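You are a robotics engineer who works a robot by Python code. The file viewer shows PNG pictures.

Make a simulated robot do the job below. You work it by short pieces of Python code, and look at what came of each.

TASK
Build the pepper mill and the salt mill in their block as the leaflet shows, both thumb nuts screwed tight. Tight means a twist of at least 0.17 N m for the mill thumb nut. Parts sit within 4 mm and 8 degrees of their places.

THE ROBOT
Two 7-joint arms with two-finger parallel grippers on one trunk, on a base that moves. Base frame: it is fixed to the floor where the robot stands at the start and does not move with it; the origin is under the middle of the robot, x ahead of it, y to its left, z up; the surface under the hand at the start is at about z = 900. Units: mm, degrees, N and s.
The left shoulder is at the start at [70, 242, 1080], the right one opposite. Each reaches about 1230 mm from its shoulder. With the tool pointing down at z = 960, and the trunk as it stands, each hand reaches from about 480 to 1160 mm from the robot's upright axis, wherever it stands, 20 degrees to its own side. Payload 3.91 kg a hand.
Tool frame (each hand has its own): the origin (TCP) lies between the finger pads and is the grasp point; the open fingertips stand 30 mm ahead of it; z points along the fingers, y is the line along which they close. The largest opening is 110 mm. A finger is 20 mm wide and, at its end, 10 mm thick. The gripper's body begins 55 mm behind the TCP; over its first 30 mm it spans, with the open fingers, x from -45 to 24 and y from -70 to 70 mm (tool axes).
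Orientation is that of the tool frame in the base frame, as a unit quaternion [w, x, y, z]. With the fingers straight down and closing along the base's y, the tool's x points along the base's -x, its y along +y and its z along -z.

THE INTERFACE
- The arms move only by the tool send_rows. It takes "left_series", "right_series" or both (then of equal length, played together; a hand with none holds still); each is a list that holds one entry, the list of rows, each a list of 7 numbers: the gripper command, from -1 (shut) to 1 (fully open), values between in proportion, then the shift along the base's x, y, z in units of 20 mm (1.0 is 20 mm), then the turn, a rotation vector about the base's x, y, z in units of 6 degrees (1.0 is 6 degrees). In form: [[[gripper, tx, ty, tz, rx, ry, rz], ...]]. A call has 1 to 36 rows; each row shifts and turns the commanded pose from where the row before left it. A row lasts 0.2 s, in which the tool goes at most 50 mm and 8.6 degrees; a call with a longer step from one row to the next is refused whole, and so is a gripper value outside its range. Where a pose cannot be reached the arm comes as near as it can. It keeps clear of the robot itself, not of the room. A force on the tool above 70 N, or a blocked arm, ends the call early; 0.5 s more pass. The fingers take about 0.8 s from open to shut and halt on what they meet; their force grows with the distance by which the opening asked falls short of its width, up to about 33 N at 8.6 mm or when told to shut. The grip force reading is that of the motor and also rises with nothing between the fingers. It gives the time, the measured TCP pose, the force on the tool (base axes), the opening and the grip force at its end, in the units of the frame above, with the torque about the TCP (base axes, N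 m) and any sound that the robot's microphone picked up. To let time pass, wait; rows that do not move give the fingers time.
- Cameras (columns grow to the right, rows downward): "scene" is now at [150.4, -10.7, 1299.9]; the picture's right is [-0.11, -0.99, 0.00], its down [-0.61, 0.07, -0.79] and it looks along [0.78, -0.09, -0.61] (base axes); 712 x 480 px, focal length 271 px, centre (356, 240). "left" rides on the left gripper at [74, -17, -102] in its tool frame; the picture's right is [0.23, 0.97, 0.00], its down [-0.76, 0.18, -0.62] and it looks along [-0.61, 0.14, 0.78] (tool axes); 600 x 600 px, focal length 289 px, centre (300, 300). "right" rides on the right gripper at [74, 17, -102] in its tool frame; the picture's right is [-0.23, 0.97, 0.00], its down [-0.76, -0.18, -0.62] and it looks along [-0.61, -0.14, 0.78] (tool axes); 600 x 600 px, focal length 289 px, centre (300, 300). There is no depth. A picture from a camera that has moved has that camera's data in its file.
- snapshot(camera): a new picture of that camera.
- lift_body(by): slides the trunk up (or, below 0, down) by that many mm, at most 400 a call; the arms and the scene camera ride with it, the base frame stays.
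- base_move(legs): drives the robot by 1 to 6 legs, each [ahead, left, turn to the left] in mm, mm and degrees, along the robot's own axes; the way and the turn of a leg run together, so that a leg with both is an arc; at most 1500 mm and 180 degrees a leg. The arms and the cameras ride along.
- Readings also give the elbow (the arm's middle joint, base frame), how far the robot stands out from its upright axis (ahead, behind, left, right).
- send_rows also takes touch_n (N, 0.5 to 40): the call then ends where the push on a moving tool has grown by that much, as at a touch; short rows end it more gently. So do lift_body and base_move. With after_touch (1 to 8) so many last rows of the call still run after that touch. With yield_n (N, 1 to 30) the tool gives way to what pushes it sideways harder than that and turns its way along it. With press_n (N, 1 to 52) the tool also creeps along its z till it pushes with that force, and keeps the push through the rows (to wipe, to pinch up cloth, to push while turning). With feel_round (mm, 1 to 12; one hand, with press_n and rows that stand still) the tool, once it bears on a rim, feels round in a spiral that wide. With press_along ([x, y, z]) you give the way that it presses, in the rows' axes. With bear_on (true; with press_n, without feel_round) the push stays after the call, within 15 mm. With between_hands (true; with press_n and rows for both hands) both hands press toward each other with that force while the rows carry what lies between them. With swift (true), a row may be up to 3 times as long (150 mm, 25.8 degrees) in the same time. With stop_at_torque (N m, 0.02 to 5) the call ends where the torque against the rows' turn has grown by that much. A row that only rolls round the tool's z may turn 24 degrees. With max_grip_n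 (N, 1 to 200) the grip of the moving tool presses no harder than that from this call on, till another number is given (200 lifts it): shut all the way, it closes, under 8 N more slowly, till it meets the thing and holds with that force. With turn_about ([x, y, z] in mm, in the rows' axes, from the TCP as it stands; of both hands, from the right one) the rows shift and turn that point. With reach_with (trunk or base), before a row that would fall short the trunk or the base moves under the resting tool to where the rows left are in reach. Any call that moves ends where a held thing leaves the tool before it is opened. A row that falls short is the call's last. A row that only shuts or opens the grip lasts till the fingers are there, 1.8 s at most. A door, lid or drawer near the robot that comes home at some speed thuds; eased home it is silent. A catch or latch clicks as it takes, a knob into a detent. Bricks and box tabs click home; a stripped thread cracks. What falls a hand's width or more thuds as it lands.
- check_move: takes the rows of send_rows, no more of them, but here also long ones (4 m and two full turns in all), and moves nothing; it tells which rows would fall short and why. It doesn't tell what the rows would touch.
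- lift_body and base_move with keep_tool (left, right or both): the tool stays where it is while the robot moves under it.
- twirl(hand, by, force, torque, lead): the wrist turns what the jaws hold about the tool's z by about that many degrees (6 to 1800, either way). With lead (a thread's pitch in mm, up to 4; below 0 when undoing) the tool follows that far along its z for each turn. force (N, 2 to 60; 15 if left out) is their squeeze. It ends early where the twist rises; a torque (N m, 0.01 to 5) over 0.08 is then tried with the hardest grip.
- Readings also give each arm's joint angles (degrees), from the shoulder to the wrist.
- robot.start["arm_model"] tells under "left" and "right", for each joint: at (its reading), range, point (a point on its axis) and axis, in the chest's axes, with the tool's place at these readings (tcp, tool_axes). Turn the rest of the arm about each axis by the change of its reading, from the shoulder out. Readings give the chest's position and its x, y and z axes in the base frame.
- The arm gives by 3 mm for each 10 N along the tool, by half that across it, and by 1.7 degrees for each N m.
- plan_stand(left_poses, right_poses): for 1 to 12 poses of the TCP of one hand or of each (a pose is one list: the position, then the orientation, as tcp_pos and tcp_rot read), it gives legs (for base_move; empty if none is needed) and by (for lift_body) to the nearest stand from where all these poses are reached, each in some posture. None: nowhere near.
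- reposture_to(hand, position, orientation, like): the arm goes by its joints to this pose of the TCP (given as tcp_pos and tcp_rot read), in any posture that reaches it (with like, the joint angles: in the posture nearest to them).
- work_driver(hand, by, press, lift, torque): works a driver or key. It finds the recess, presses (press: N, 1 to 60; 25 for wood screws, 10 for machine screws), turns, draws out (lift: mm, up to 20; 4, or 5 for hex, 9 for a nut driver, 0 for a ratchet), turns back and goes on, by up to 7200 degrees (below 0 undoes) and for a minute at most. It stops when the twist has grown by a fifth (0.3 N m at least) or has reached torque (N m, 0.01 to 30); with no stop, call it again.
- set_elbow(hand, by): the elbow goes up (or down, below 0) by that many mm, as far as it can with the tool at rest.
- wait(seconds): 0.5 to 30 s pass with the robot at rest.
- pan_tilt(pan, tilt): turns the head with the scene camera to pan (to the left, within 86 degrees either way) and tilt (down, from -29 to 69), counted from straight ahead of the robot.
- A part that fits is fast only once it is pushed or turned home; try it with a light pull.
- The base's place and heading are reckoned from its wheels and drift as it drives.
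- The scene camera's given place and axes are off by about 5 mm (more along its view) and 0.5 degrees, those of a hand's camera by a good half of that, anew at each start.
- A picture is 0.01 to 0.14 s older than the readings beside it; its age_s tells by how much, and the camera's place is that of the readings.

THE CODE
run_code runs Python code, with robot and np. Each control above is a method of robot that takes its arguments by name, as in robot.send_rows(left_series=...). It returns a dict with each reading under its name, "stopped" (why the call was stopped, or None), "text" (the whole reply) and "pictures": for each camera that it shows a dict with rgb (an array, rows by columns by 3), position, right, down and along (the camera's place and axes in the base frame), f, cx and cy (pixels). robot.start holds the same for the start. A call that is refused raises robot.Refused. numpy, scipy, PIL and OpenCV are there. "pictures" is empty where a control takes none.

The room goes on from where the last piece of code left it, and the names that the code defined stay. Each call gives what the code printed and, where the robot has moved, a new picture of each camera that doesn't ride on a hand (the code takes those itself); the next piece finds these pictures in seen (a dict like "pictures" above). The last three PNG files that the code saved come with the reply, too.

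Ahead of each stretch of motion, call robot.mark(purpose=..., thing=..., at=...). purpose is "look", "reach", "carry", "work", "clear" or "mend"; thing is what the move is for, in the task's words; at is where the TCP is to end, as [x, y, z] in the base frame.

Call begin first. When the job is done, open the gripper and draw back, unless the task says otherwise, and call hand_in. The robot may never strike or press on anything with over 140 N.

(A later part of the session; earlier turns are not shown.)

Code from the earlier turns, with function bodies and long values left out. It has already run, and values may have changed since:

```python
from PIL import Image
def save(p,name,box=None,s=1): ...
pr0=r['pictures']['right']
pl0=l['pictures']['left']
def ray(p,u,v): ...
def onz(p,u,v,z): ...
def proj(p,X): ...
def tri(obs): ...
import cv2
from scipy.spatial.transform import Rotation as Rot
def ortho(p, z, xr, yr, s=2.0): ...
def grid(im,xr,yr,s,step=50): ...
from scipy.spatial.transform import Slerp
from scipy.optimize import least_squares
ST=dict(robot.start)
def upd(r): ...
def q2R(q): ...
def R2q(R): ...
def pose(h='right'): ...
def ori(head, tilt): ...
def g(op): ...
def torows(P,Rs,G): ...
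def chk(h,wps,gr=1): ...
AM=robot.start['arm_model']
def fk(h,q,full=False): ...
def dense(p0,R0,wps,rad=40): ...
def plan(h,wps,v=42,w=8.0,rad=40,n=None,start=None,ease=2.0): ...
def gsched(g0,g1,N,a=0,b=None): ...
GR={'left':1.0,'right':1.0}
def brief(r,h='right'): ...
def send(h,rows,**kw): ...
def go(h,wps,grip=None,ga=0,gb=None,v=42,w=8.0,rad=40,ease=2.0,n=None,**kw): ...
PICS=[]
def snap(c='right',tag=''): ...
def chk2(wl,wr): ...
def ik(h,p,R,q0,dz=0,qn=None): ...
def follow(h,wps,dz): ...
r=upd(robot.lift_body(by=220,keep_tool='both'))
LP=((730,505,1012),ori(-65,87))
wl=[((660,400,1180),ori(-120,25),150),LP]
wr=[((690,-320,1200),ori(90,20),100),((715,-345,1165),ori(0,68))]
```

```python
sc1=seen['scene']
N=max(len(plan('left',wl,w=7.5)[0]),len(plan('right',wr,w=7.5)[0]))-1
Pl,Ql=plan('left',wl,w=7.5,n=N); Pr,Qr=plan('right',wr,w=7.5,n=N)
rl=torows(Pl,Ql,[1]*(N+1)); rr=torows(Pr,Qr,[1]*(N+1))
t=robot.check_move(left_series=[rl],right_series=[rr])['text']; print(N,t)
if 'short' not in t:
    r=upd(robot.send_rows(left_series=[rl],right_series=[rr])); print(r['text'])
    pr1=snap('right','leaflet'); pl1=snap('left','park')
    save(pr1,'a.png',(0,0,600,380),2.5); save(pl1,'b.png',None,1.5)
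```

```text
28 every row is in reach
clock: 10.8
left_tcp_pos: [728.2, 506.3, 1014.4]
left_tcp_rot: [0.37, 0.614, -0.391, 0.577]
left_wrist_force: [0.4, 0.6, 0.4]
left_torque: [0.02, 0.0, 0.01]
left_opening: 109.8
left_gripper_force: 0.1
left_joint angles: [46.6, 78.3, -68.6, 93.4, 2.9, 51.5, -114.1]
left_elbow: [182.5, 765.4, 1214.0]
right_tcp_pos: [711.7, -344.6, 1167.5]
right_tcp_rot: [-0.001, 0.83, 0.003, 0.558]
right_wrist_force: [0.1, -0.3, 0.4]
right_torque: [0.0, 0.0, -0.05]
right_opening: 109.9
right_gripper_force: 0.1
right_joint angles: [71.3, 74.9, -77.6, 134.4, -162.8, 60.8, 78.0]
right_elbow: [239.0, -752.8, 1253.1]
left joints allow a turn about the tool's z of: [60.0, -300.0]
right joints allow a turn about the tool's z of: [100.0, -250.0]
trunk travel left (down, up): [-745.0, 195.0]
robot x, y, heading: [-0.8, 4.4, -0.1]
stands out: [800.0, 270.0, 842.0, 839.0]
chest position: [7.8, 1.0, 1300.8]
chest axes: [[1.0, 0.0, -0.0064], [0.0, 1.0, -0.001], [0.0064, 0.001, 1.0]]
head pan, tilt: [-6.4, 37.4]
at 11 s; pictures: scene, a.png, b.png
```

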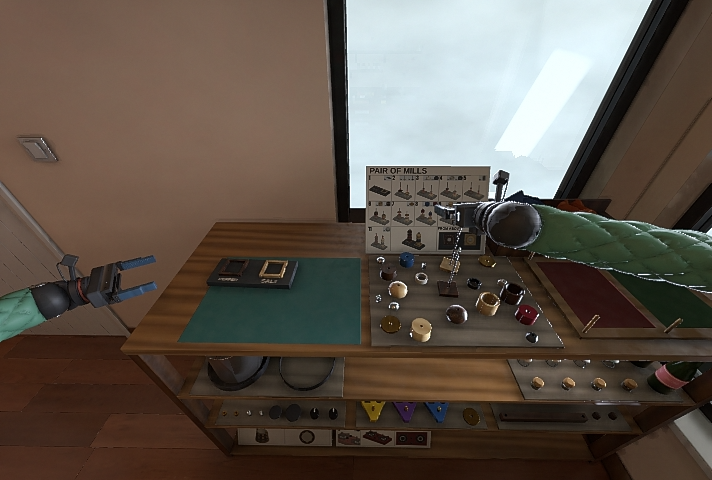

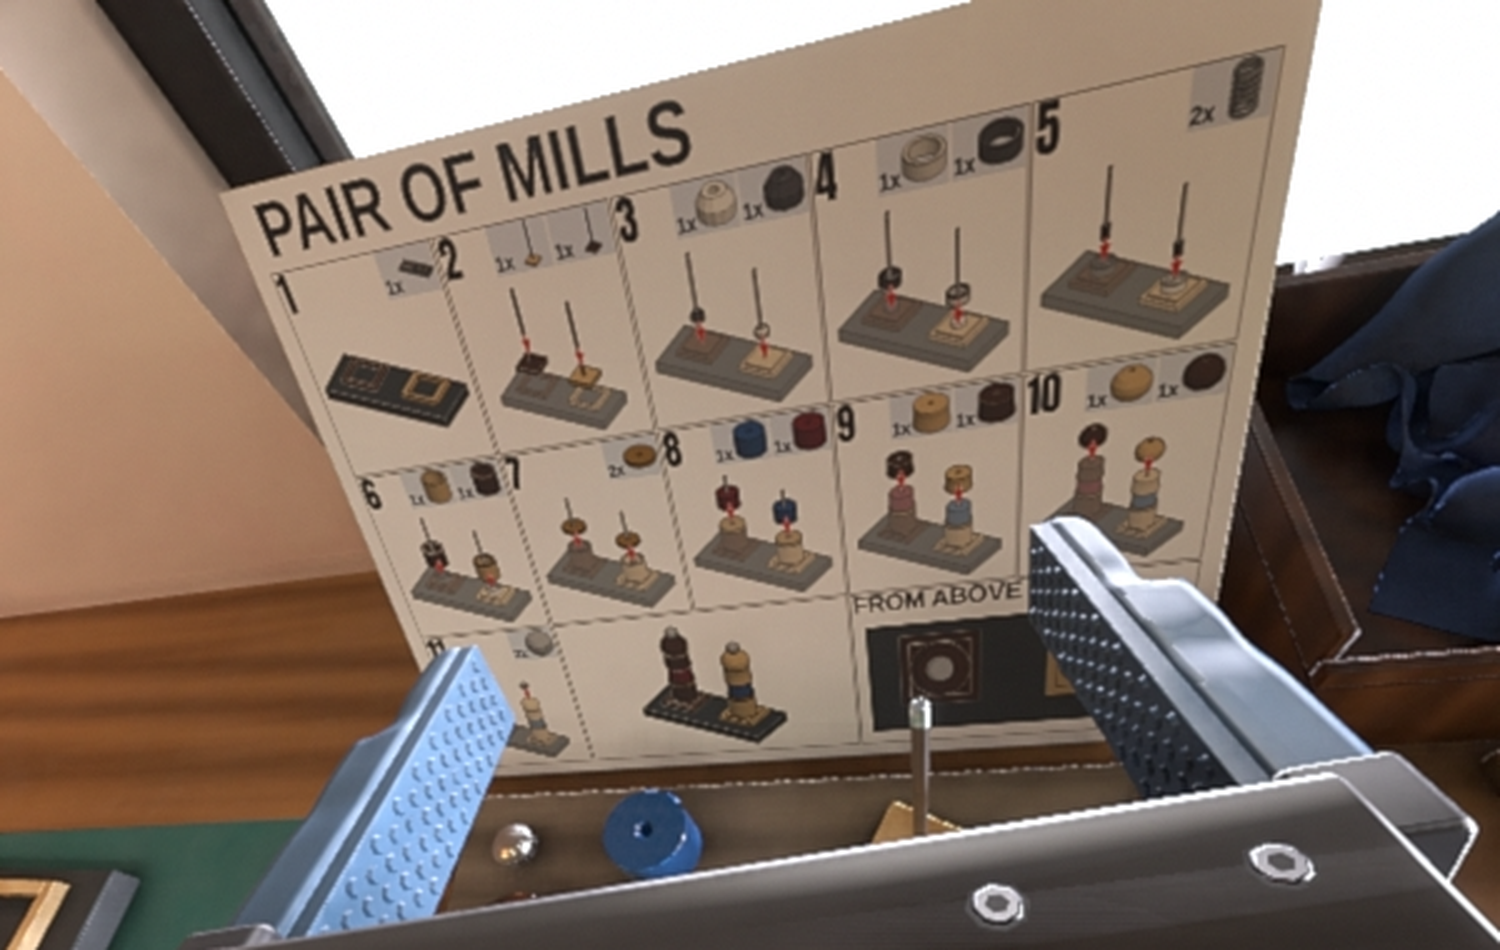

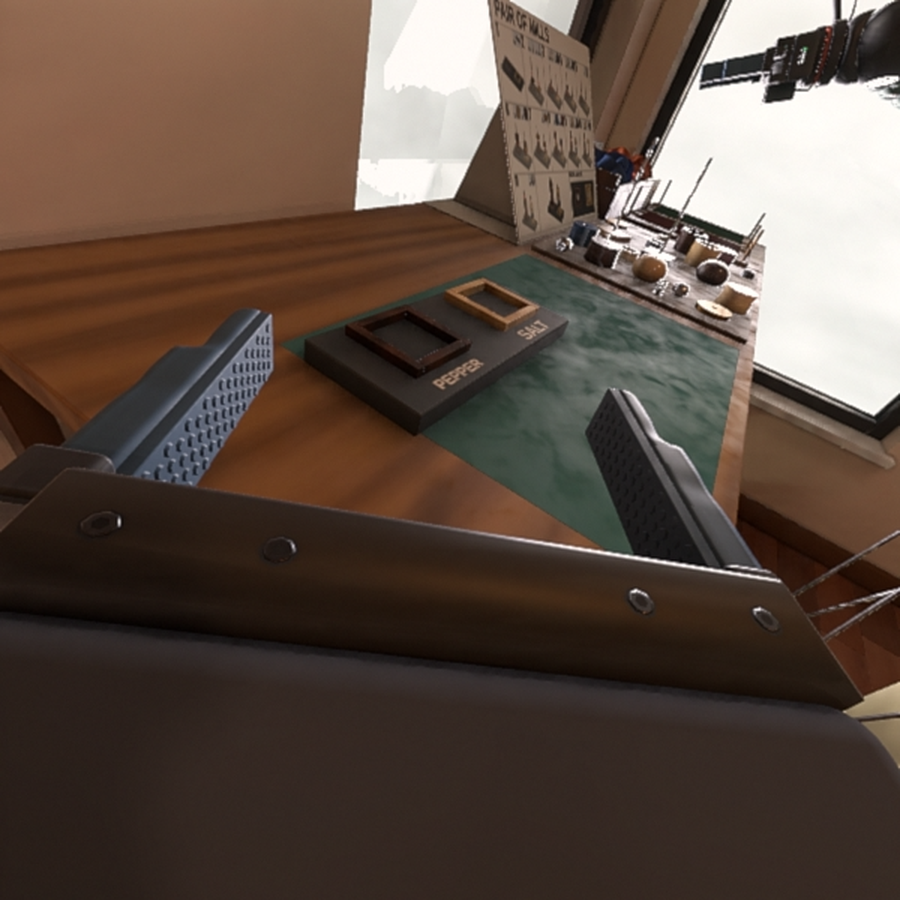

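```python
sc2=seen['scene']
save(pr1,'a.png',(240,10,520,240),5)
save(pr1,'b.png',(140,160,420,310),5)
save(sc2,'c.png',(0,235,180,335),8)
```

```text
at 11 s; pictures: a.png, b.png, c.png
```

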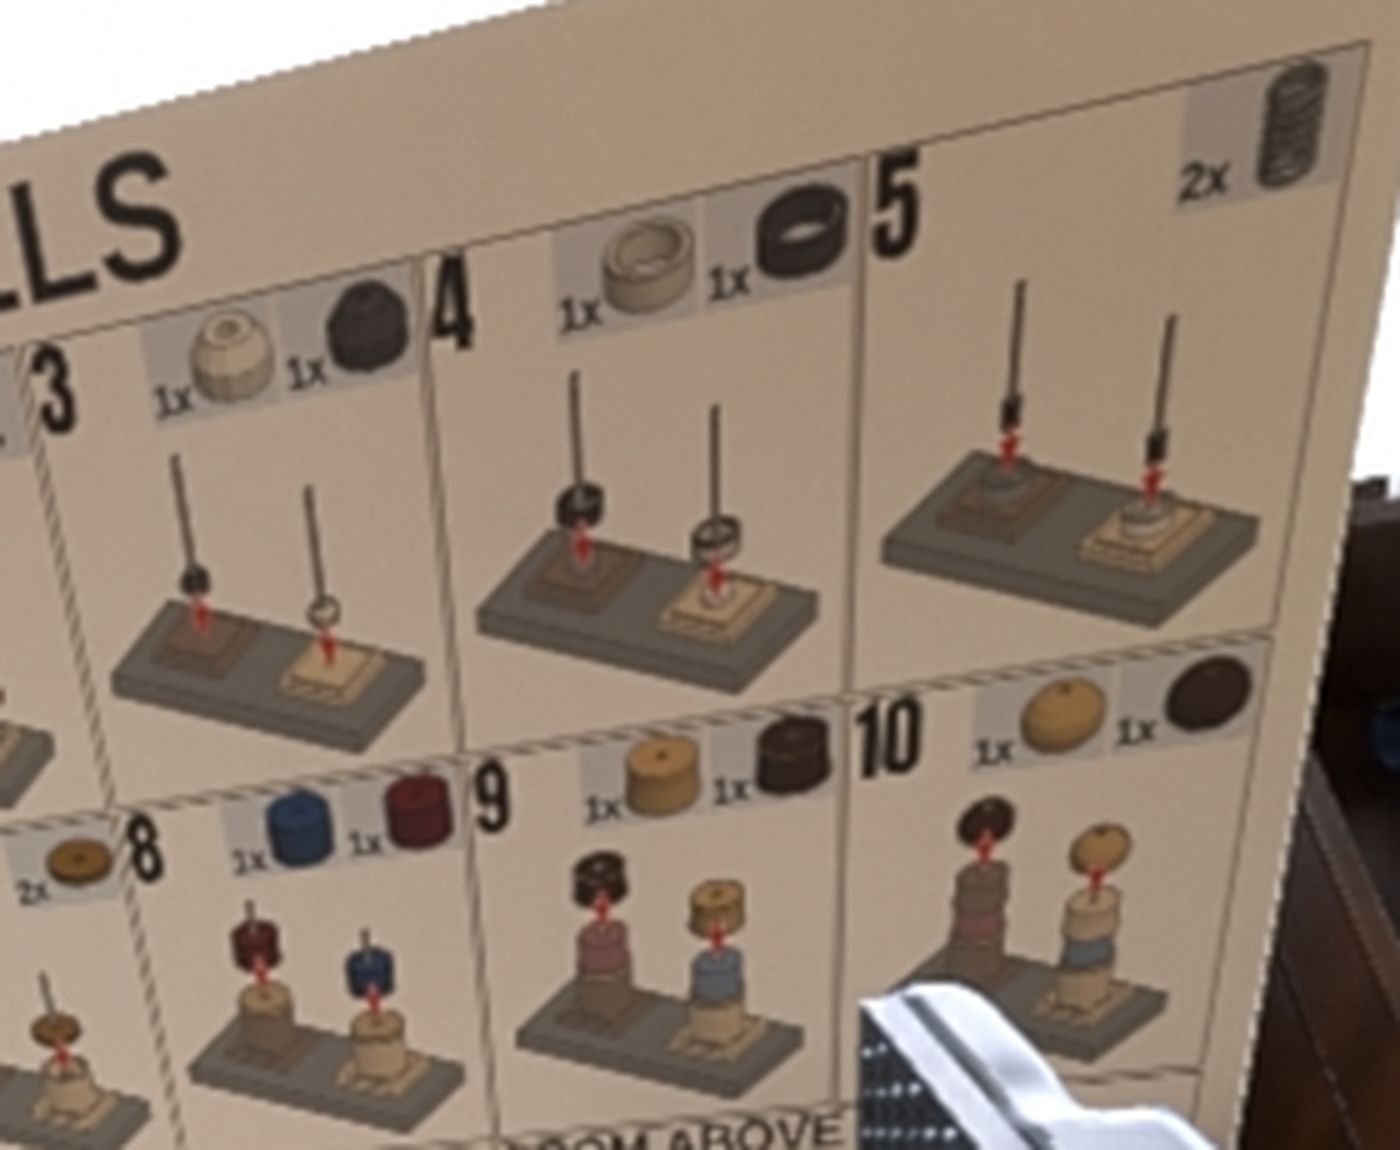

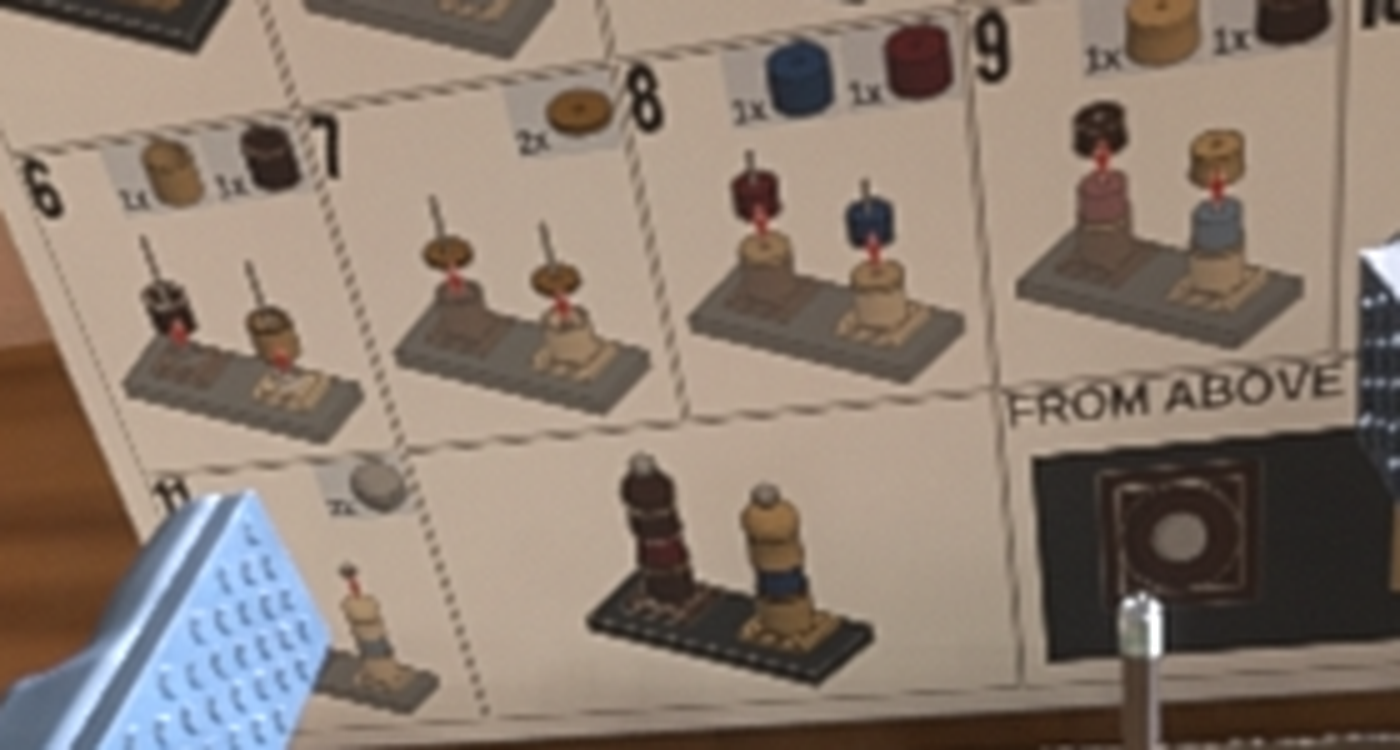

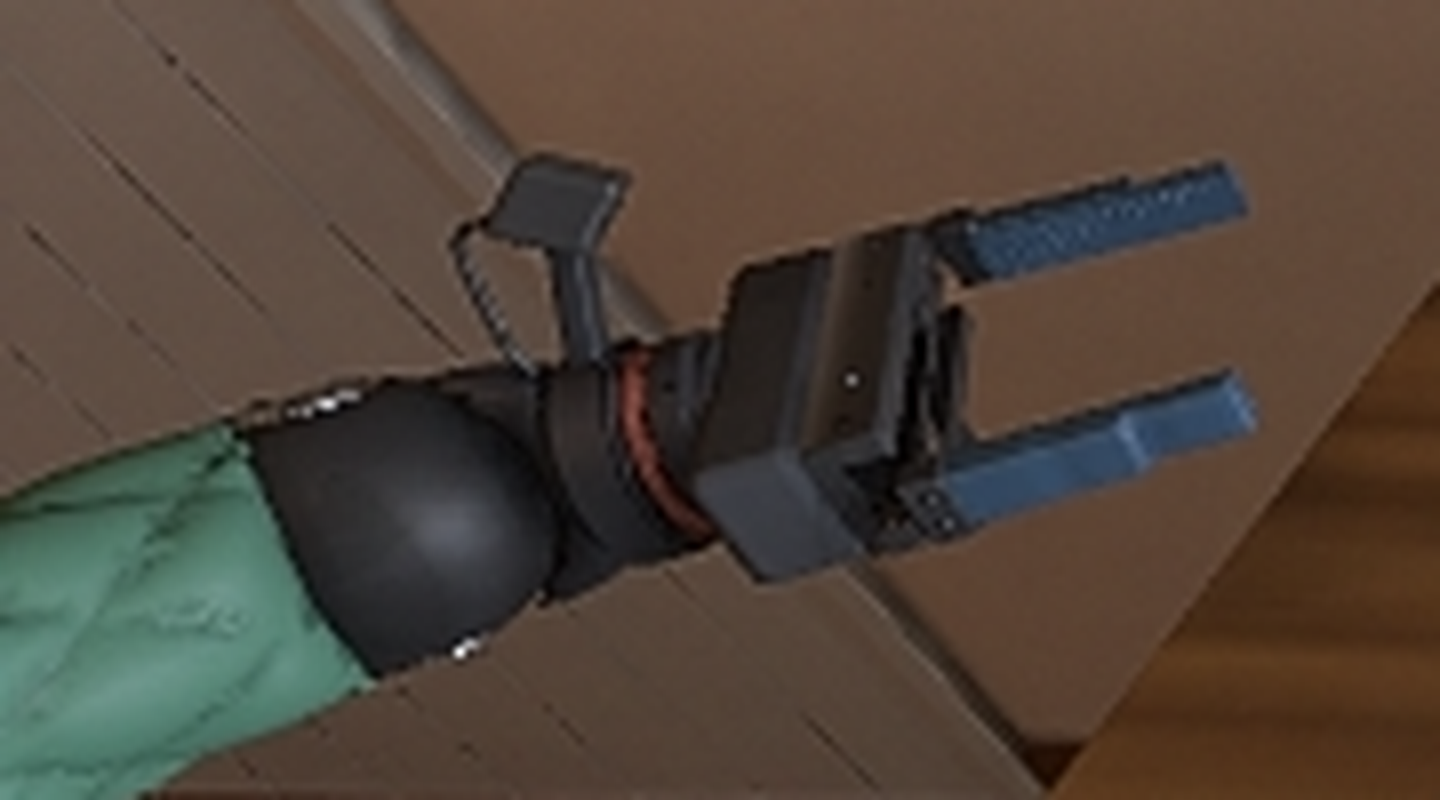

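```python
robot.mark(purpose='reach',thing='pepper mill shaft',at=[655,-340,1035])
r=go('right',[((612,-345,1100),ori(5,42))],v=35,w=7)
pr2=snap('right','pre dark shaft'); save(pr2,'a.png',(0,0,600,380),2.5)
print(ST['right_joint angles'],ST['chest axes'],ST['left_tcp_pos'])
```

```text
t 12.4 stop None pos [611.7, -345.0, 1100.6] F [0.4, 0.2, -0.1] T [-0.03, 0.0, -0.03] op 109.9 gf 0.1
   >> right joints allow a turn about the tool's z of: [110.0, -240.0]
[70.9, 80.3, -78.2, 140.0, -134.8, 65.3, 63.8] [[1.0, 0.0, -0.0061], [0.0, 1.0, -0.0009], [0.0061, 0.0009, 1.0]] [728.5, 506.4, 1014.0]
at 12 s; pictures: scene, a.png
```

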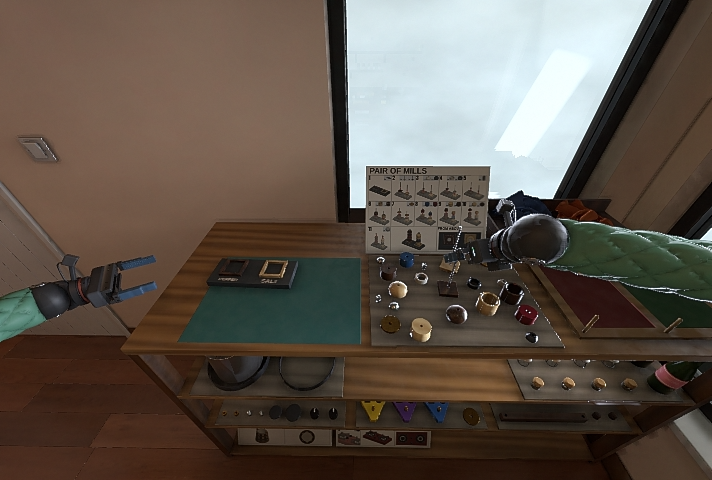

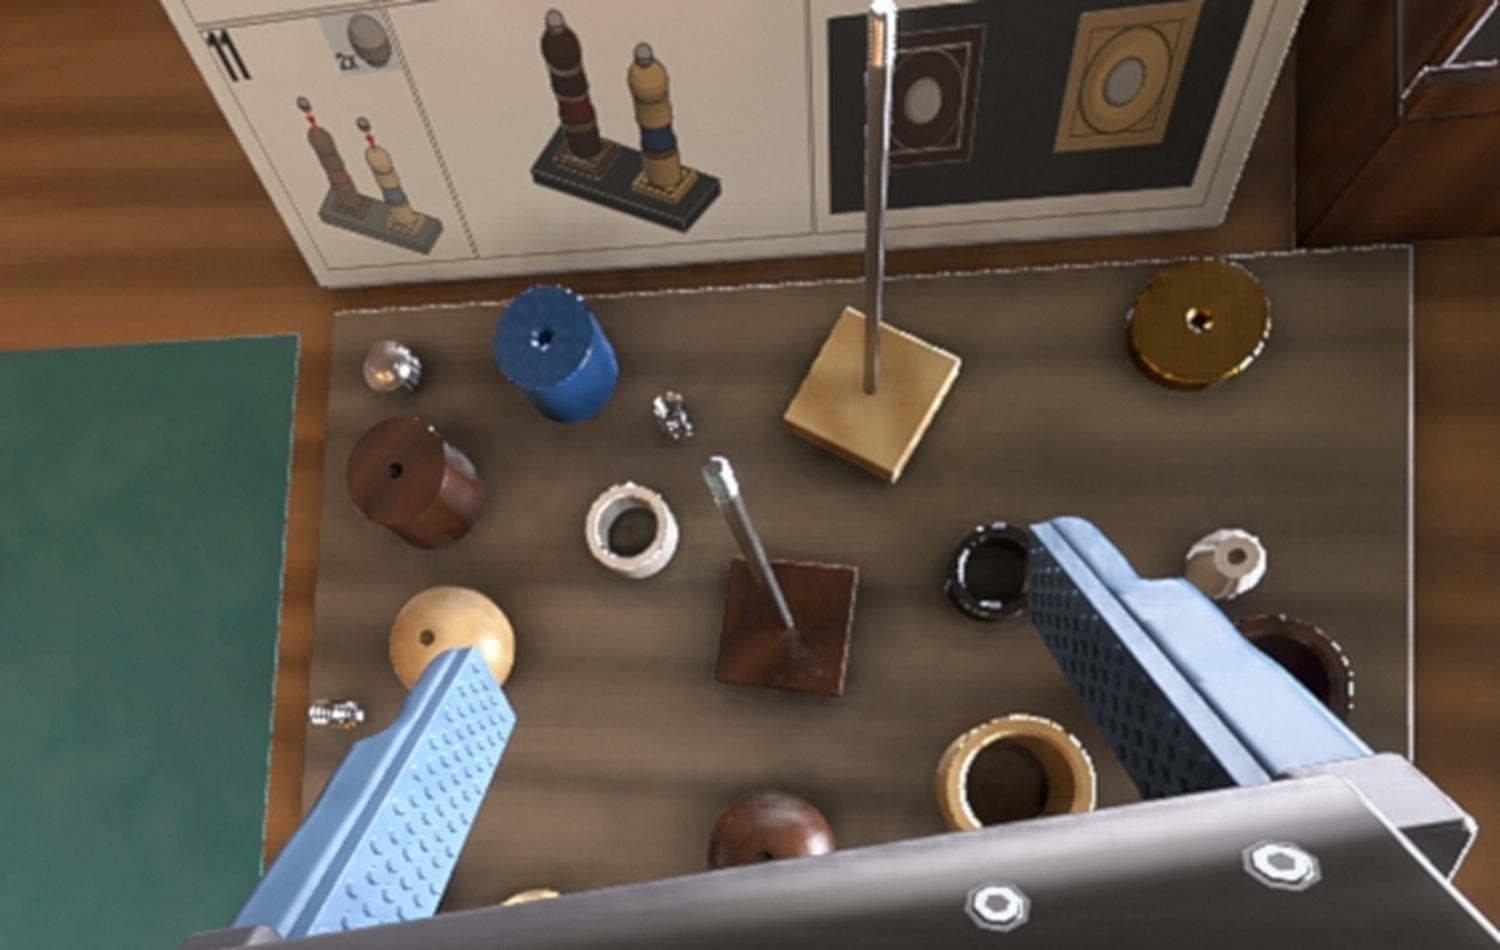

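```python
def crop(p,u,v,half=15,s=10,gam=1.0,label='',marks=None,lines=None):
    u0=int(round(u))-half; v0=int(round(v))-half; n=2*half*s
    a=(np.arange(n)+0.5)/s
    mx,my=np.meshgrid((u0+a-0.5).astype(np.float32),(v0+a-0.5).astype(np.float32))
    im=cv2.remap(p['rgb'],mx,my,cv2.INTER_CUBIC)
    if gam!=1: im=(255*(im/255.0)**gam).astype(np.uint8)
    im=np.ascontiguousarray(im)
    st=5 if half<=20 else (10 if half<=60 else 20)
    for k in range(u0-u0%st+st,u0+2*half,st):
        x=int((k-u0)*s); cv2.line(im,(x,0),(x,7),(255,255,0),1)
        if k%(2*st)==0: cv2.putText(im,str(k),(x-12,19),0,0.38,(255,255,0),1)
    for k in range(v0-v0%st+st,v0+2*half,st):
        y=int((k-v0)*s); cv2.line(im,(0,y),(7,y),(255,255,0),1)
        if k%(2*st)==0: cv2.putText(im,str(k),(9,y+4),0,0.38,(255,255,0),1)
    for m in (marks if marks is not None else []):
        cv2.drawMarker(im,(int(round((m[0]-u0)*s-0.5)),int(round((m[1]-v0)*s-0.5))),(0,255,0),0,7,1)
    cols=[(0,255,0),(255,0,255),(0,255,255),(255,255,0),(255,60,60)]
    for i,L in enumerate(lines or []):
        for q in np.array(L): cv2.circle(im,(int(round((q[0]-u0)*s-0.5)),int(round((q[1]-v0)*s-0.5))),1,cols[i%5],-1)
    cv2.putText(im,label,(30,n-6),0,0.45,(0,255,255),1)
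    return im
def montage(ims,name,cols=4):
    h=max(i.shape[0] for i in ims); w=max(i.shape[1] for i in ims); R=-(-len(ims)//cols)
    M=np.zeros((R*(h+2),cols*(w+2),3),np.uint8)
    for k,i in enumerate(ims): M[(k//cols)*(h+2):(k//cols)*(h+2)+i.shape[0],(k%cols)*(w+2):(k%cols)*(w+2)+i.shape[1]]=i
    Image.fromarray(M).save(name)
OBS={ 'blue':[(pr0,358.5,239.5),(pr1,257.6,331.6),(pr2,216.8,135)],
 'dup':[(pr0,409,197),(pr2,158,188)],
 'lhead':[(pr0,399,135),(pr2,171,255)],
 'wcone':[(pr0,150,192),(pr2,494.6,222.4)],
 'plate':[(pr0,184.5,253),(pr2,479.6,127.6)],
 'dtip':[(pr0,261.5,195),(pr2,286.4,186.4)],
 'ltip':[(pr0,249.5,291),(pr1,368,281.5),(pr2,353,2)],
 'trayBR':[(pr0,144,271),(pr2,565,98)],
 'lf1':[(pr0,251,207),(pr2,357,192)],
 'lf2':[(pr0,240,240),(pr2,384,143.5)],
 'lf3':[(pr0,274,252.5),(pr1,359,321),(pr2,339.5,123)],
 'lf4':[(pr0,286.5,222),(pr2,314,167)],
 'fa1':[(pr0,283,275),(pr1,349,292),(pr2,332,85)],
 'fa2':[(pr0,284,309),(pr1,346,252),(pr2,331,7)],
}
def showobs(keys,name,cols=5,half=12,s=11):
    ims=[]
    for k in keys:
        for p,u,v in OBS[k]: ims.append(crop(p,u,v,half,s,0.75,k+' '+p.get('tag','0')[:4],[(u,v)]))
    montage(ims,name,cols)
ks=list(OBS)
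showobs(ks[:7],'a.png',4); showobs(ks[7:],'b.png',4)
montage([crop(pr2,197,272,28,10,0.8),crop(pr2,420,228,28,10,0.8),crop(pr0,415,228,28,10,0.8),crop(pr0,195,278,28,10,0.8)],'c.png',2)
```

```text
at 12 s; pictures: a.png, b.png, c.png
```

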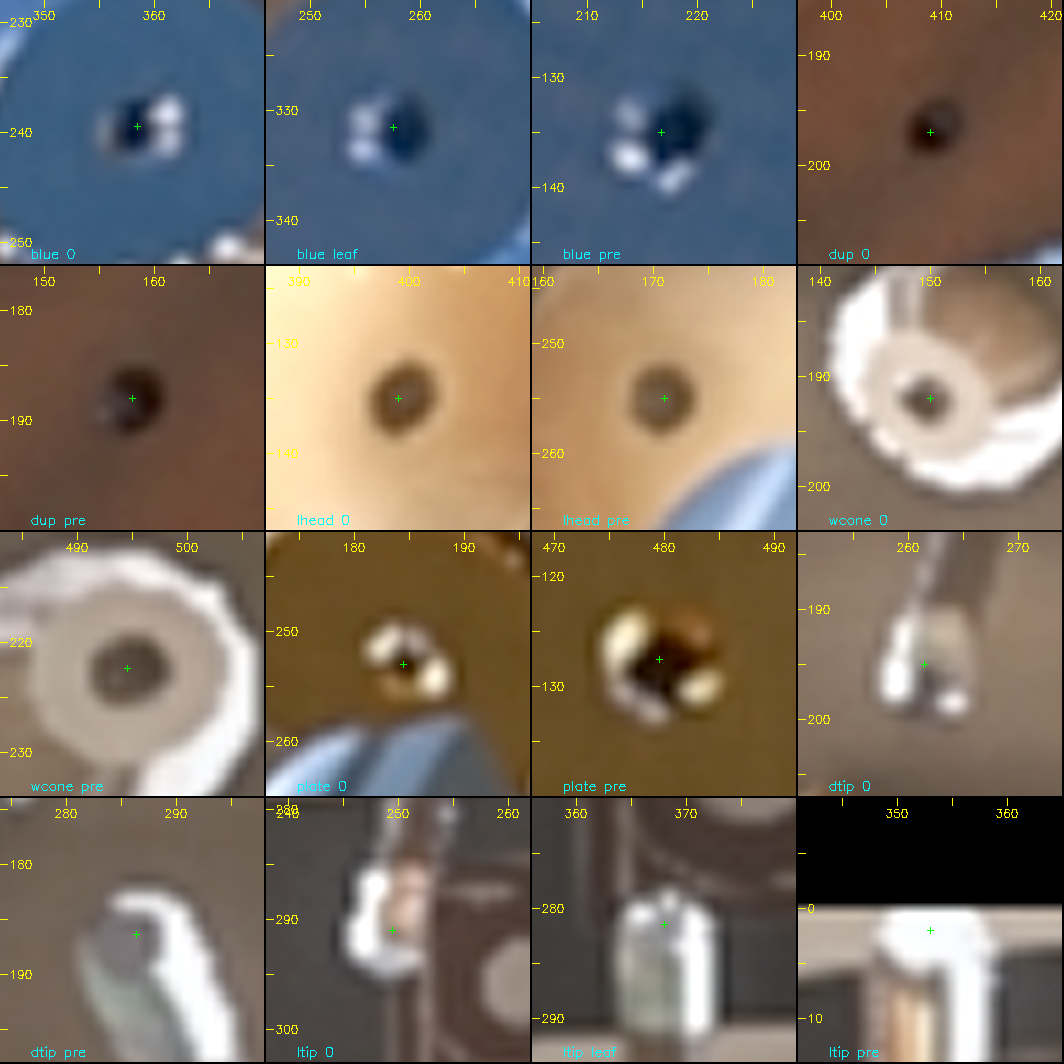

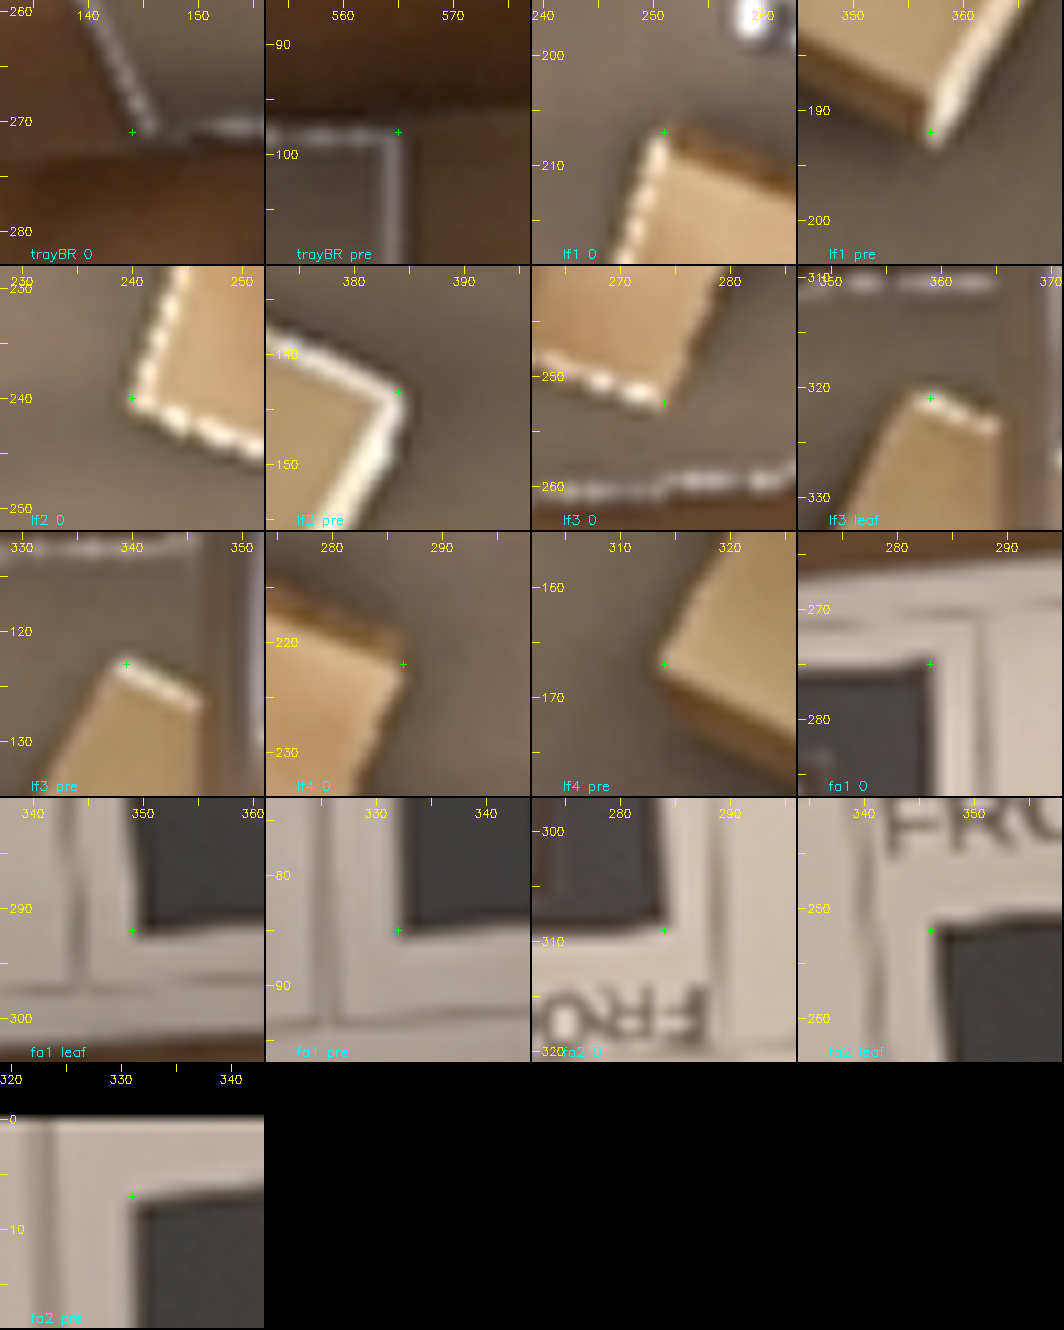

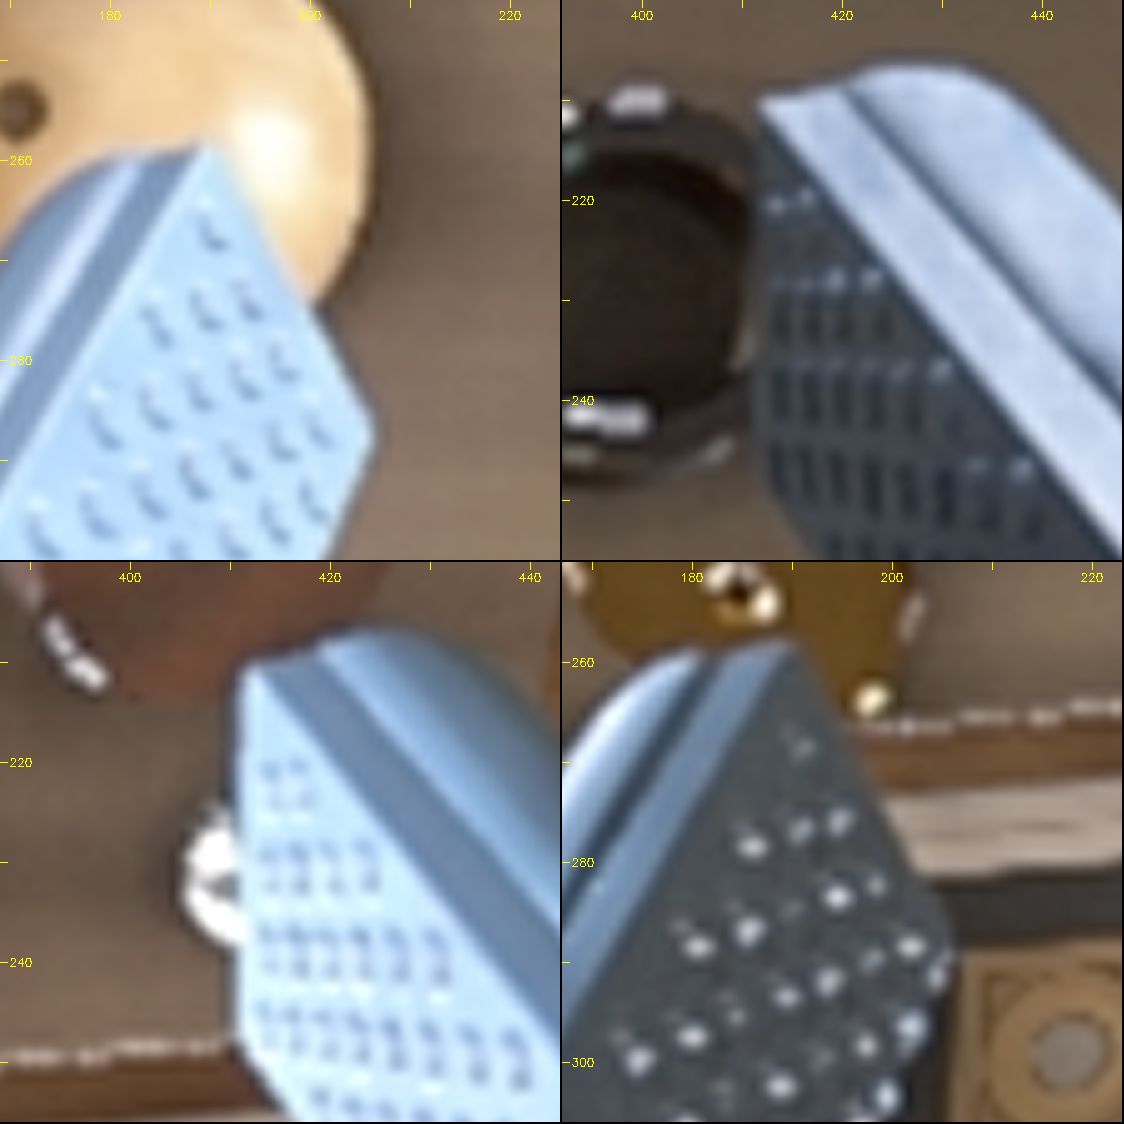

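```python
OBS={ 'blue':[(pr0,358.7,239.5),(pr1,257.5,331.9),(pr2,217.1,135.4)],
 'dup':[(pr0,409.3,196.7),(pr2,157.8,188.2)],
 'lhead':[(pr0,399.4,135.1),(pr2,170.8,255.1)],
 'wcone':[(pr0,149.6,192.1),(pr2,494.7,222.5)],
 'plate':[(pr0,184.6,253),(pr2,479.7,128)],
 'dtip':[(pr0,261.6,197),(pr2,285.8,187.2)],
 'trayBR':[(pr0,146,271.1),(pr2,564.6,98.4)],
 'lf2':[(pr0,240.2,240.4),(pr2,384.2,144)],
 'lf3':[(pr0,274,252.5),(pr1,358.3,320.5),(pr2,339,122.6)],
 'lf4':[(pr0,286.6,222.8),(pr2,313.6,166.8)],
 'fa1':[(pr0,283.3,274.6),(pr1,349.3,292.6),(pr2,332.3,85.5)],
 'fa2':[(pr0,284.4,308.9),(pr1,346.4,251.7),(pr2,331,7.4)],
}
FING={'right':[((10,-54.95,30),(190.2,257.8)),((-10,-54.95,30),(206.7,287.3)),((10,54.95,30),(411.3,209.8)),((-10,54.95,30),(411.0,248.5))],'left':[]}
def nomcam(p):
    R=q2R(p['q']).as_matrix()
    C=np.c_[p['right'],p['down'],p['along']]
    return R.T@(np.array(p['position'])-p['tcp']),R.T@C
for p in(pr0,pr1,pr2): print(*[a.round(4) for a in nomcam(p)])
NOM={}
for h,ps in(('right',[pr0,pr1,pr2]),('left',[pl0,pl1])):
    NOM[h]=(np.mean([nomcam(p)[0] for p in ps],0),Rot.concatenate([Rot.from_matrix(nomcam(p)[1]) for p in ps]).mean().as_matrix())
CAL={'right':np.zeros(6),'left':np.zeros(6)}
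def cc(p,cal=None):
    h=p.get('cam','scene')
    if h=='scene': return p
    c=CAL[h] if cal is None else cal
    C=np.c_[p['right'],p['down'],p['along']]
    C2=C@Rot.from_rotvec(c[3:],degrees=True).as_matrix()
    q=dict(p); q['position']=np.array(p['position'])+C@c[:3]; q['right'],q['down'],q['along']=C2.T
    return q
def toolcam(h,cal=None):
    t,C=NOM[h]; return cc(dict(cam=h,position=t,right=C[:,0],down=C[:,1],along=C[:,2],f=289.0,cx=300.,cy=300.),cal)
def ba(OBS,h='right',wf=0.5):
    ks=list(OBS); X0=np.array([tri([(cc(p),u,v) for p,u,v in OBS[k]])[0] for k in ks])
    def f(x):
        c=x[:6]; X=x[6:].reshape(-1,3); res=[]
        for k,Xk in zip(ks,X):
            for p,u,v in OBS[k]: res+=list((proj(cc(p,c if p['cam']==h else None),Xk)-[u,v])/0.3)
        for T,uv in FING[h]: res+=list((proj(toolcam(h,c),T)-uv)/0.3*wf)
        return np.r_[res,c[:3]/3,c[3:]/0.3]
    s=least_squares(f,np.r_[CAL[h],X0.ravel()],loss='soft_l1')
    cov=np.linalg.inv(s.jac.T@s.jac)
    print('cal',s.x[:6].round(2),'sd',np.sqrt(np.diag(cov))[:6].round(2))
    c=s.x[:6]; X=dict(zip(ks,s.x[6:].reshape(-1,3)))
    for k in ks: print(k,X[k].round(1),[list(np.round(proj(cc(p,c if p['cam']==h else None),X[k])-[u,v],1).tolist()) for p,u,v in OBS[k]])
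    print('fing',[np.round(proj(toolcam(h,c),T)-uv,1).tolist() for T,uv in FING[h]])
    return c,X
print([np.round(proj(toolcam('right'),T)-uv,1).tolist() for T,uv in FING['right']])
c,X=ba(OBS,wf=0.001)
c,X=ba(OBS,wf=0.5)
```

```text
[  73.8   18.  -100.9] [[-0.2286 -0.7626 -0.6051]
 [ 0.9735 -0.1784 -0.143 ]
 [ 0.0012 -0.6218  0.7832]]
[  72.8471   15.9708 -102.0406] [[-2.260e-01 -7.630e-01 -6.057e-01]
 [ 9.741e-01 -1.766e-01 -1.408e-01]
 [ 5.000e-04 -6.219e-01  7.831e-01]]
[  72.6911   17.3215 -102.1936] [[-0.2289 -0.763  -0.6045]
 [ 0.9734 -0.1787 -0.1431]
 [ 0.0011 -0.6211  0.7837]]
[[3.7, 2.3], [3.1, 2.7], [-2.1, 4.2], [-1.9, 2.3]]
cal [-0.41  1.55  2.16  0.02  0.32 -0.08] sd [1.06 0.59 1.37 0.06 0.11 0.07]
blue [ 799.9 -247.1  938.8] [[0.1, 0.2], [0.1, 0.1], [-0.0, 0.0]]
dup [ 751.5 -176.2  940.8] [[0.0, -0.1], [0.0, -0.1]]
lhead [ 675.4 -188.4  943.3] [[0.0, 0.0], [-0.0, 0.0]]
wcone [ 671.7 -511.4  930.2] [[0.0, -0.0], [0.0, -0.0]]
plate [ 770.7 -513.8  920.7] [[0.1, -0.1], [0.1, -0.0]]
dtip [ 668.  -338.5 1074.1] [[-0.0, 0.0], [-0.0, 0.0]]
trayBR [ 793.  -600.   909.4] [[-0.0, 0.0], [-0.0, 0.0]]
lf2 [ 768.8 -420.5  923.7] [[-0.0, 0.0], [-0.0, 0.0]]
lf3 [ 801.4 -377.2  921.5] [[-0.2, 0.1], [-0.5, -0.0], [0.1, 0.1]]
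lf4 [ 759.6 -345.8  918.1] [[0.0, -0.0], [0.0, -0.0]]
fa1 [ 845.9 -373.8  919.2] [[0.1, -0.0], [0.3, -0.0], [-0.2, -0.0]]
fa2 [ 874.2 -377.4  974.1] [[-0.1, -0.0], [-0.0, -0.1], [-0.0, 0.0]]
fing [[1.2, -1.4], [0.9, -0.2], [-1.3, -0.1], [-1.2, -1.1]]
cal [-0.55  0.84  3.47 -0.04  0.38 -0.05] sd [0.26 0.28 0.39 0.04 0.05 0.07]
blue [ 801.6 -246.5  935.6] [[0.2, 0.1], [0.2, 0.2], [-0.0, -0.0]]
dup [ 752.7 -175.6  938.3] [[0.0, -0.2], [0.0, -0.1]]
lhead [ 676.2 -188.1  941.2] [[-0.0, -0.0], [0.0, -0.0]]
wcone [ 673.6 -514.6  922.8] [[-0.0, 0.0], [-0.0, 0.0]]
plate [ 772.9 -515.5  916.2] [[0.1, -0.1], [0.0, -0.0]]
dtip [ 668.5 -338.5 1073. ] [[-0.0, 0.1], [-0.0, 0.0]]
trayBR [ 795.4 -602.5  904.9] [[-0.2, 0.1], [-0.1, 0.0]]
lf2 [ 770.4 -421.   920.2] [[0.0, -0.0], [0.0, -0.0]]
lf3 [ 803.5 -377.5  917.7] [[-0.1, 0.1], [-0.5, 0.0], [0.2, 0.1]]
lf4 [ 761.  -345.8  915.1] [[0.0, -0.1], [0.0, -0.1]]
fa1 [ 848.4 -374.   915.3] [[0.1, -0.0], [0.3, 0.0], [-0.1, -0.0]]
fa2 [ 876.7 -377.6  970.8] [[0.0, 0.0], [-0.0, 0.0], [0.0, -0.0]]
fing [[0.1, -0.6], [0.0, 0.7], [-0.2, 0.2], [-0.3, -0.5]]
at 12 s; pictures: none, as the robot has not moved
```

```python
CAL['right']=c.copy()
from scipy.ndimage import map_coordinates,gaussian_filter
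def edgeim(p):
    if '_e' not in p:
        a=np.sqrt(p['rgb']/255.0); p['_e']=np.stack([gaussian_filter(a[...,i],0.6) for i in range(3)],-1)
    return p['_e']
def samp(p,uv):
    e=edgeim(p); return np.stack([map_coordinates(e[...,i],[uv[...,1]-0.5,uv[...,0]-0.5],order=1,mode='nearest') for i in range(3)],-1)
def findedge(p,uv,nn,rng=3.0):
    t=np.arange(-rng-0.5,rng+0.51,0.125); S=samp(p,uv[:,None,:]+nn[:,None,:]*t[None,:,None])
    G=np.linalg.norm(S[:,8:]-S[:,:-8],axis=-1); tt=t[4:-4]
    Gw=G*np.exp(-0.5*(tt/(rng*1.2))**2); k=Gw.argmax(1); off=[]
    for i,kk in enumerate(k):
        m=(np.abs(tt-tt[kk])<=1.0); w=np.maximum(G[i,m]-0.6*G[i,kk],0)+1e-9; off.append((tt[m]*w).sum()/w.sum())
    return uv+nn*np.array(off)[:,None],G[np.arange(len(k)),k]
def fitmodel(model,x0,views,rngs=(4,2.5,1.5),sd=None,gmin=0.02):
    # model(x,cam)-> points, tangents (3D); views: list of (picture, keep(uv) or None)
    x=np.array(x0,float)
    for rng in rngs:
        D=[]
        for p,keep in views:
            q=cc(p); P,T=model(x,q); uv=proj(q,P); d=proj(q,P+T*0.1)-uv; d/=np.linalg.norm(d,axis=1)[:,None]+1e-12; nn=np.c_[d[:,1],-d[:,0]]
            e,G=findedge(p,uv,nn,rng); m=(G>gmin)&(uv>2).all(1)&(uv<598).all(1)
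            if keep is not None: m&=keep(uv)
            D.append((q,e,nn,m,np.sqrt(np.minimum(G/np.median(G[m]),1.0))))
        def f(y):
            res=[(((proj(q,model(y,q)[0])-e)*nn).sum(1)*w)[m] for q,e,nn,m,w in D]
            if sd is not None: res.append((y-np.array(x0))/np.array(sd)*0.5)
            return np.concatenate(res)
        s=least_squares(f,x,loss='cauchy',f_scale=0.4); x=s.x
    return x,float(np.median(np.abs(s.fun))),[d[1][d[3]] for d in D]
def square(cx,cy,z,a,yaw,n=14,sides=(0,1,2,3),b=None):
    P=[];T=[]; b=a if b is None else b
    for k in sides:
        an=np.radians(yaw+90*k); e=np.array([np.cos(an),np.sin(an),0]); t=np.array([-e[1],e[0],0]); aa,bb=(a,b) if k%2==0 else (b,a)
        for s in np.linspace(-0.42,0.42,n): P.append(np.array([cx,cy,z])+e*aa/2+t*s*bb); T.append(t)
    return np.array(P),np.array(T)
def boxsil(cx,cy,z0,z1,a,yaw,q,n=14,b=None):
    P=[];T=[]
    for k in range(4):
        an=np.radians(yaw+90*k); e=np.array([np.cos(an),np.sin(an),0]); aa=a if (k%2==0 or b is None) else b
        front=(np.array(q['position'])-np.array([cx,cy,z1])-e*aa/2)@e>0
        A,B=square(cx,cy,z0 if front else z1,a,yaw,n,(k,),b); P.append(A);T.append(B)
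    return np.vstack(P),np.vstack(T)
ims=[]
for nm,x0 in(('dark',[667.5,-338.5,54,-11]),('light',[765,-383,54,-37])):
    md=lambda x,q: boxsil(x[0],x[1],905,917,x[2],x[3],q)
    for p in(pr2,pr0):
        x,e,E=fitmodel(md,x0,[(p,None)]); print(nm,x.round(1),round(e,2))
        q=cc(p); uv=proj(q,[x[0],x[1],917]); ims.append(crop(p,*uv,45,6,0.7,nm,[uv,proj(q,[x[0],x[1],1073])],[proj(q,md(x,q)[0])]))
montage(ims,'a.png',2)
```

```text
dark [ 669.  -337.3   52.9  -13. ] 0.09
dark [ 668.9 -338.    52.8  -12.6] 0.09
light [ 766.5 -383.9   54.8  -35.2] 0.1
light [ 770.1 -387.3   55.6  -35.3] 0.14
at 12 s; pictures: a.png
```

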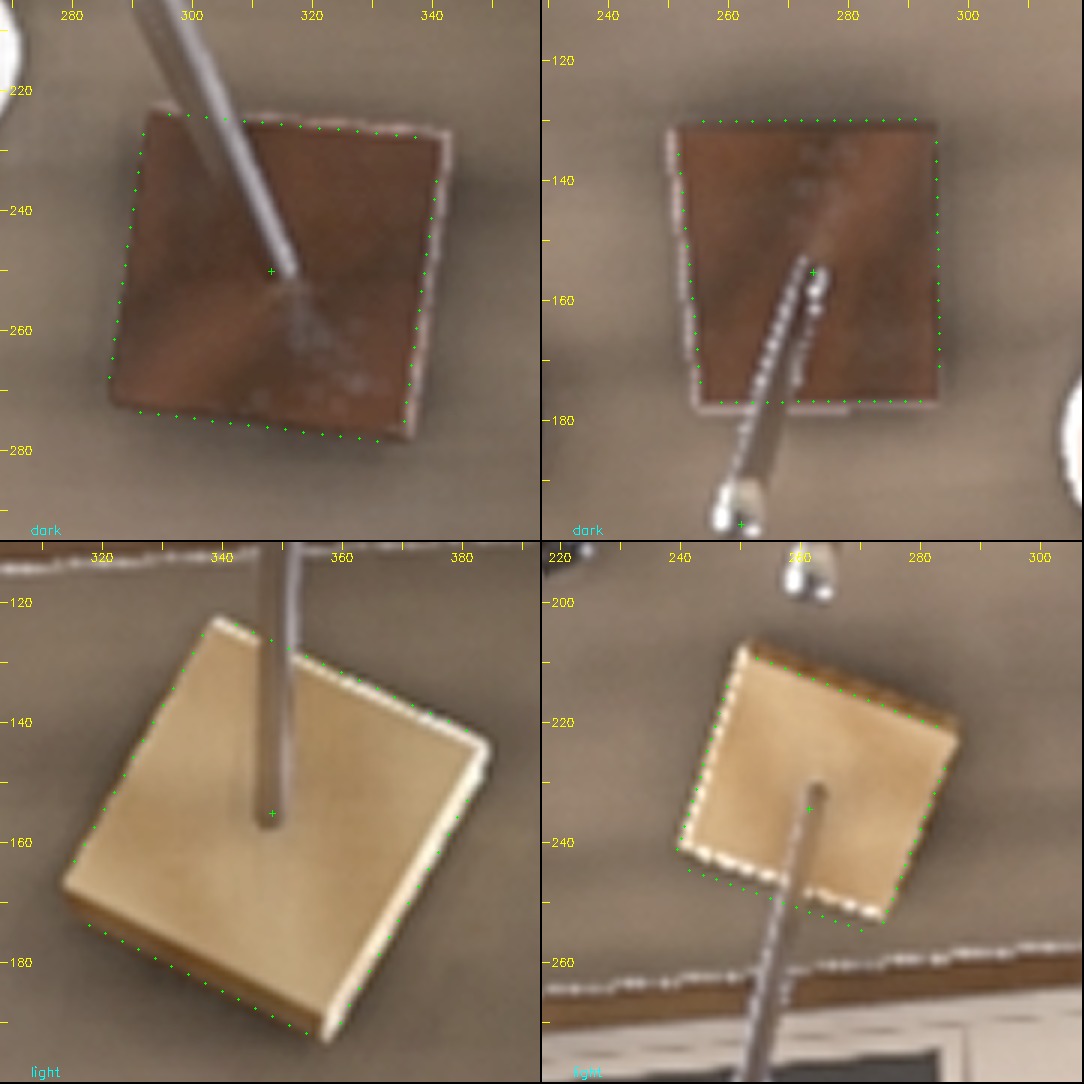

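```python
def tcp_for(G,R,tp): return np.array(G,float)-R.apply(np.array(tp,float))
def grip(h,val,n=1,**kw):
    return send(h,[[float(val),0,0,0,0,0,0]]*n,**kw)
R_=ori(5,42); T_=tcp_for([668.7,-338.3,1000],R_,[0,0,8])
robot.mark(purpose='reach',thing='pepper mill shaft',at=T_.round(1).tolist())
r=go('right',[(T_,R_)],grip=g(26),v=25)
print(T_.round(1))
p=snap('right','at dark shaft'); pr3=p; q=cc(p)
print(nomcam(p)[0])
im=crop(p,310,240,90,5,0.8,'',[proj(q,[668.7,-338.3,z]) for z in(917,960,1000,1040,1073)],[proj(q,square(668.9,-337.8,917,54,-12.8)[0])])
Image.fromarray(im).save('a.png'); save(p,'b.png',(0,0,600,380),2)
```

```text
t 14.3 stop None pos [664.6, -340.6, 1003.3] F [0.0, -0.5, -0.5] T [0.01, 0.0, 0.02] op 26.6 gf 0.1
   >> right joints allow a turn about the tool's z of: [110.0, -260.0]
[ 663.4 -338.8 1005.9]
[  73.41762926   16.15196866 -102.55971735]
at 14 s; pictures: scene, a.png, b.png
```

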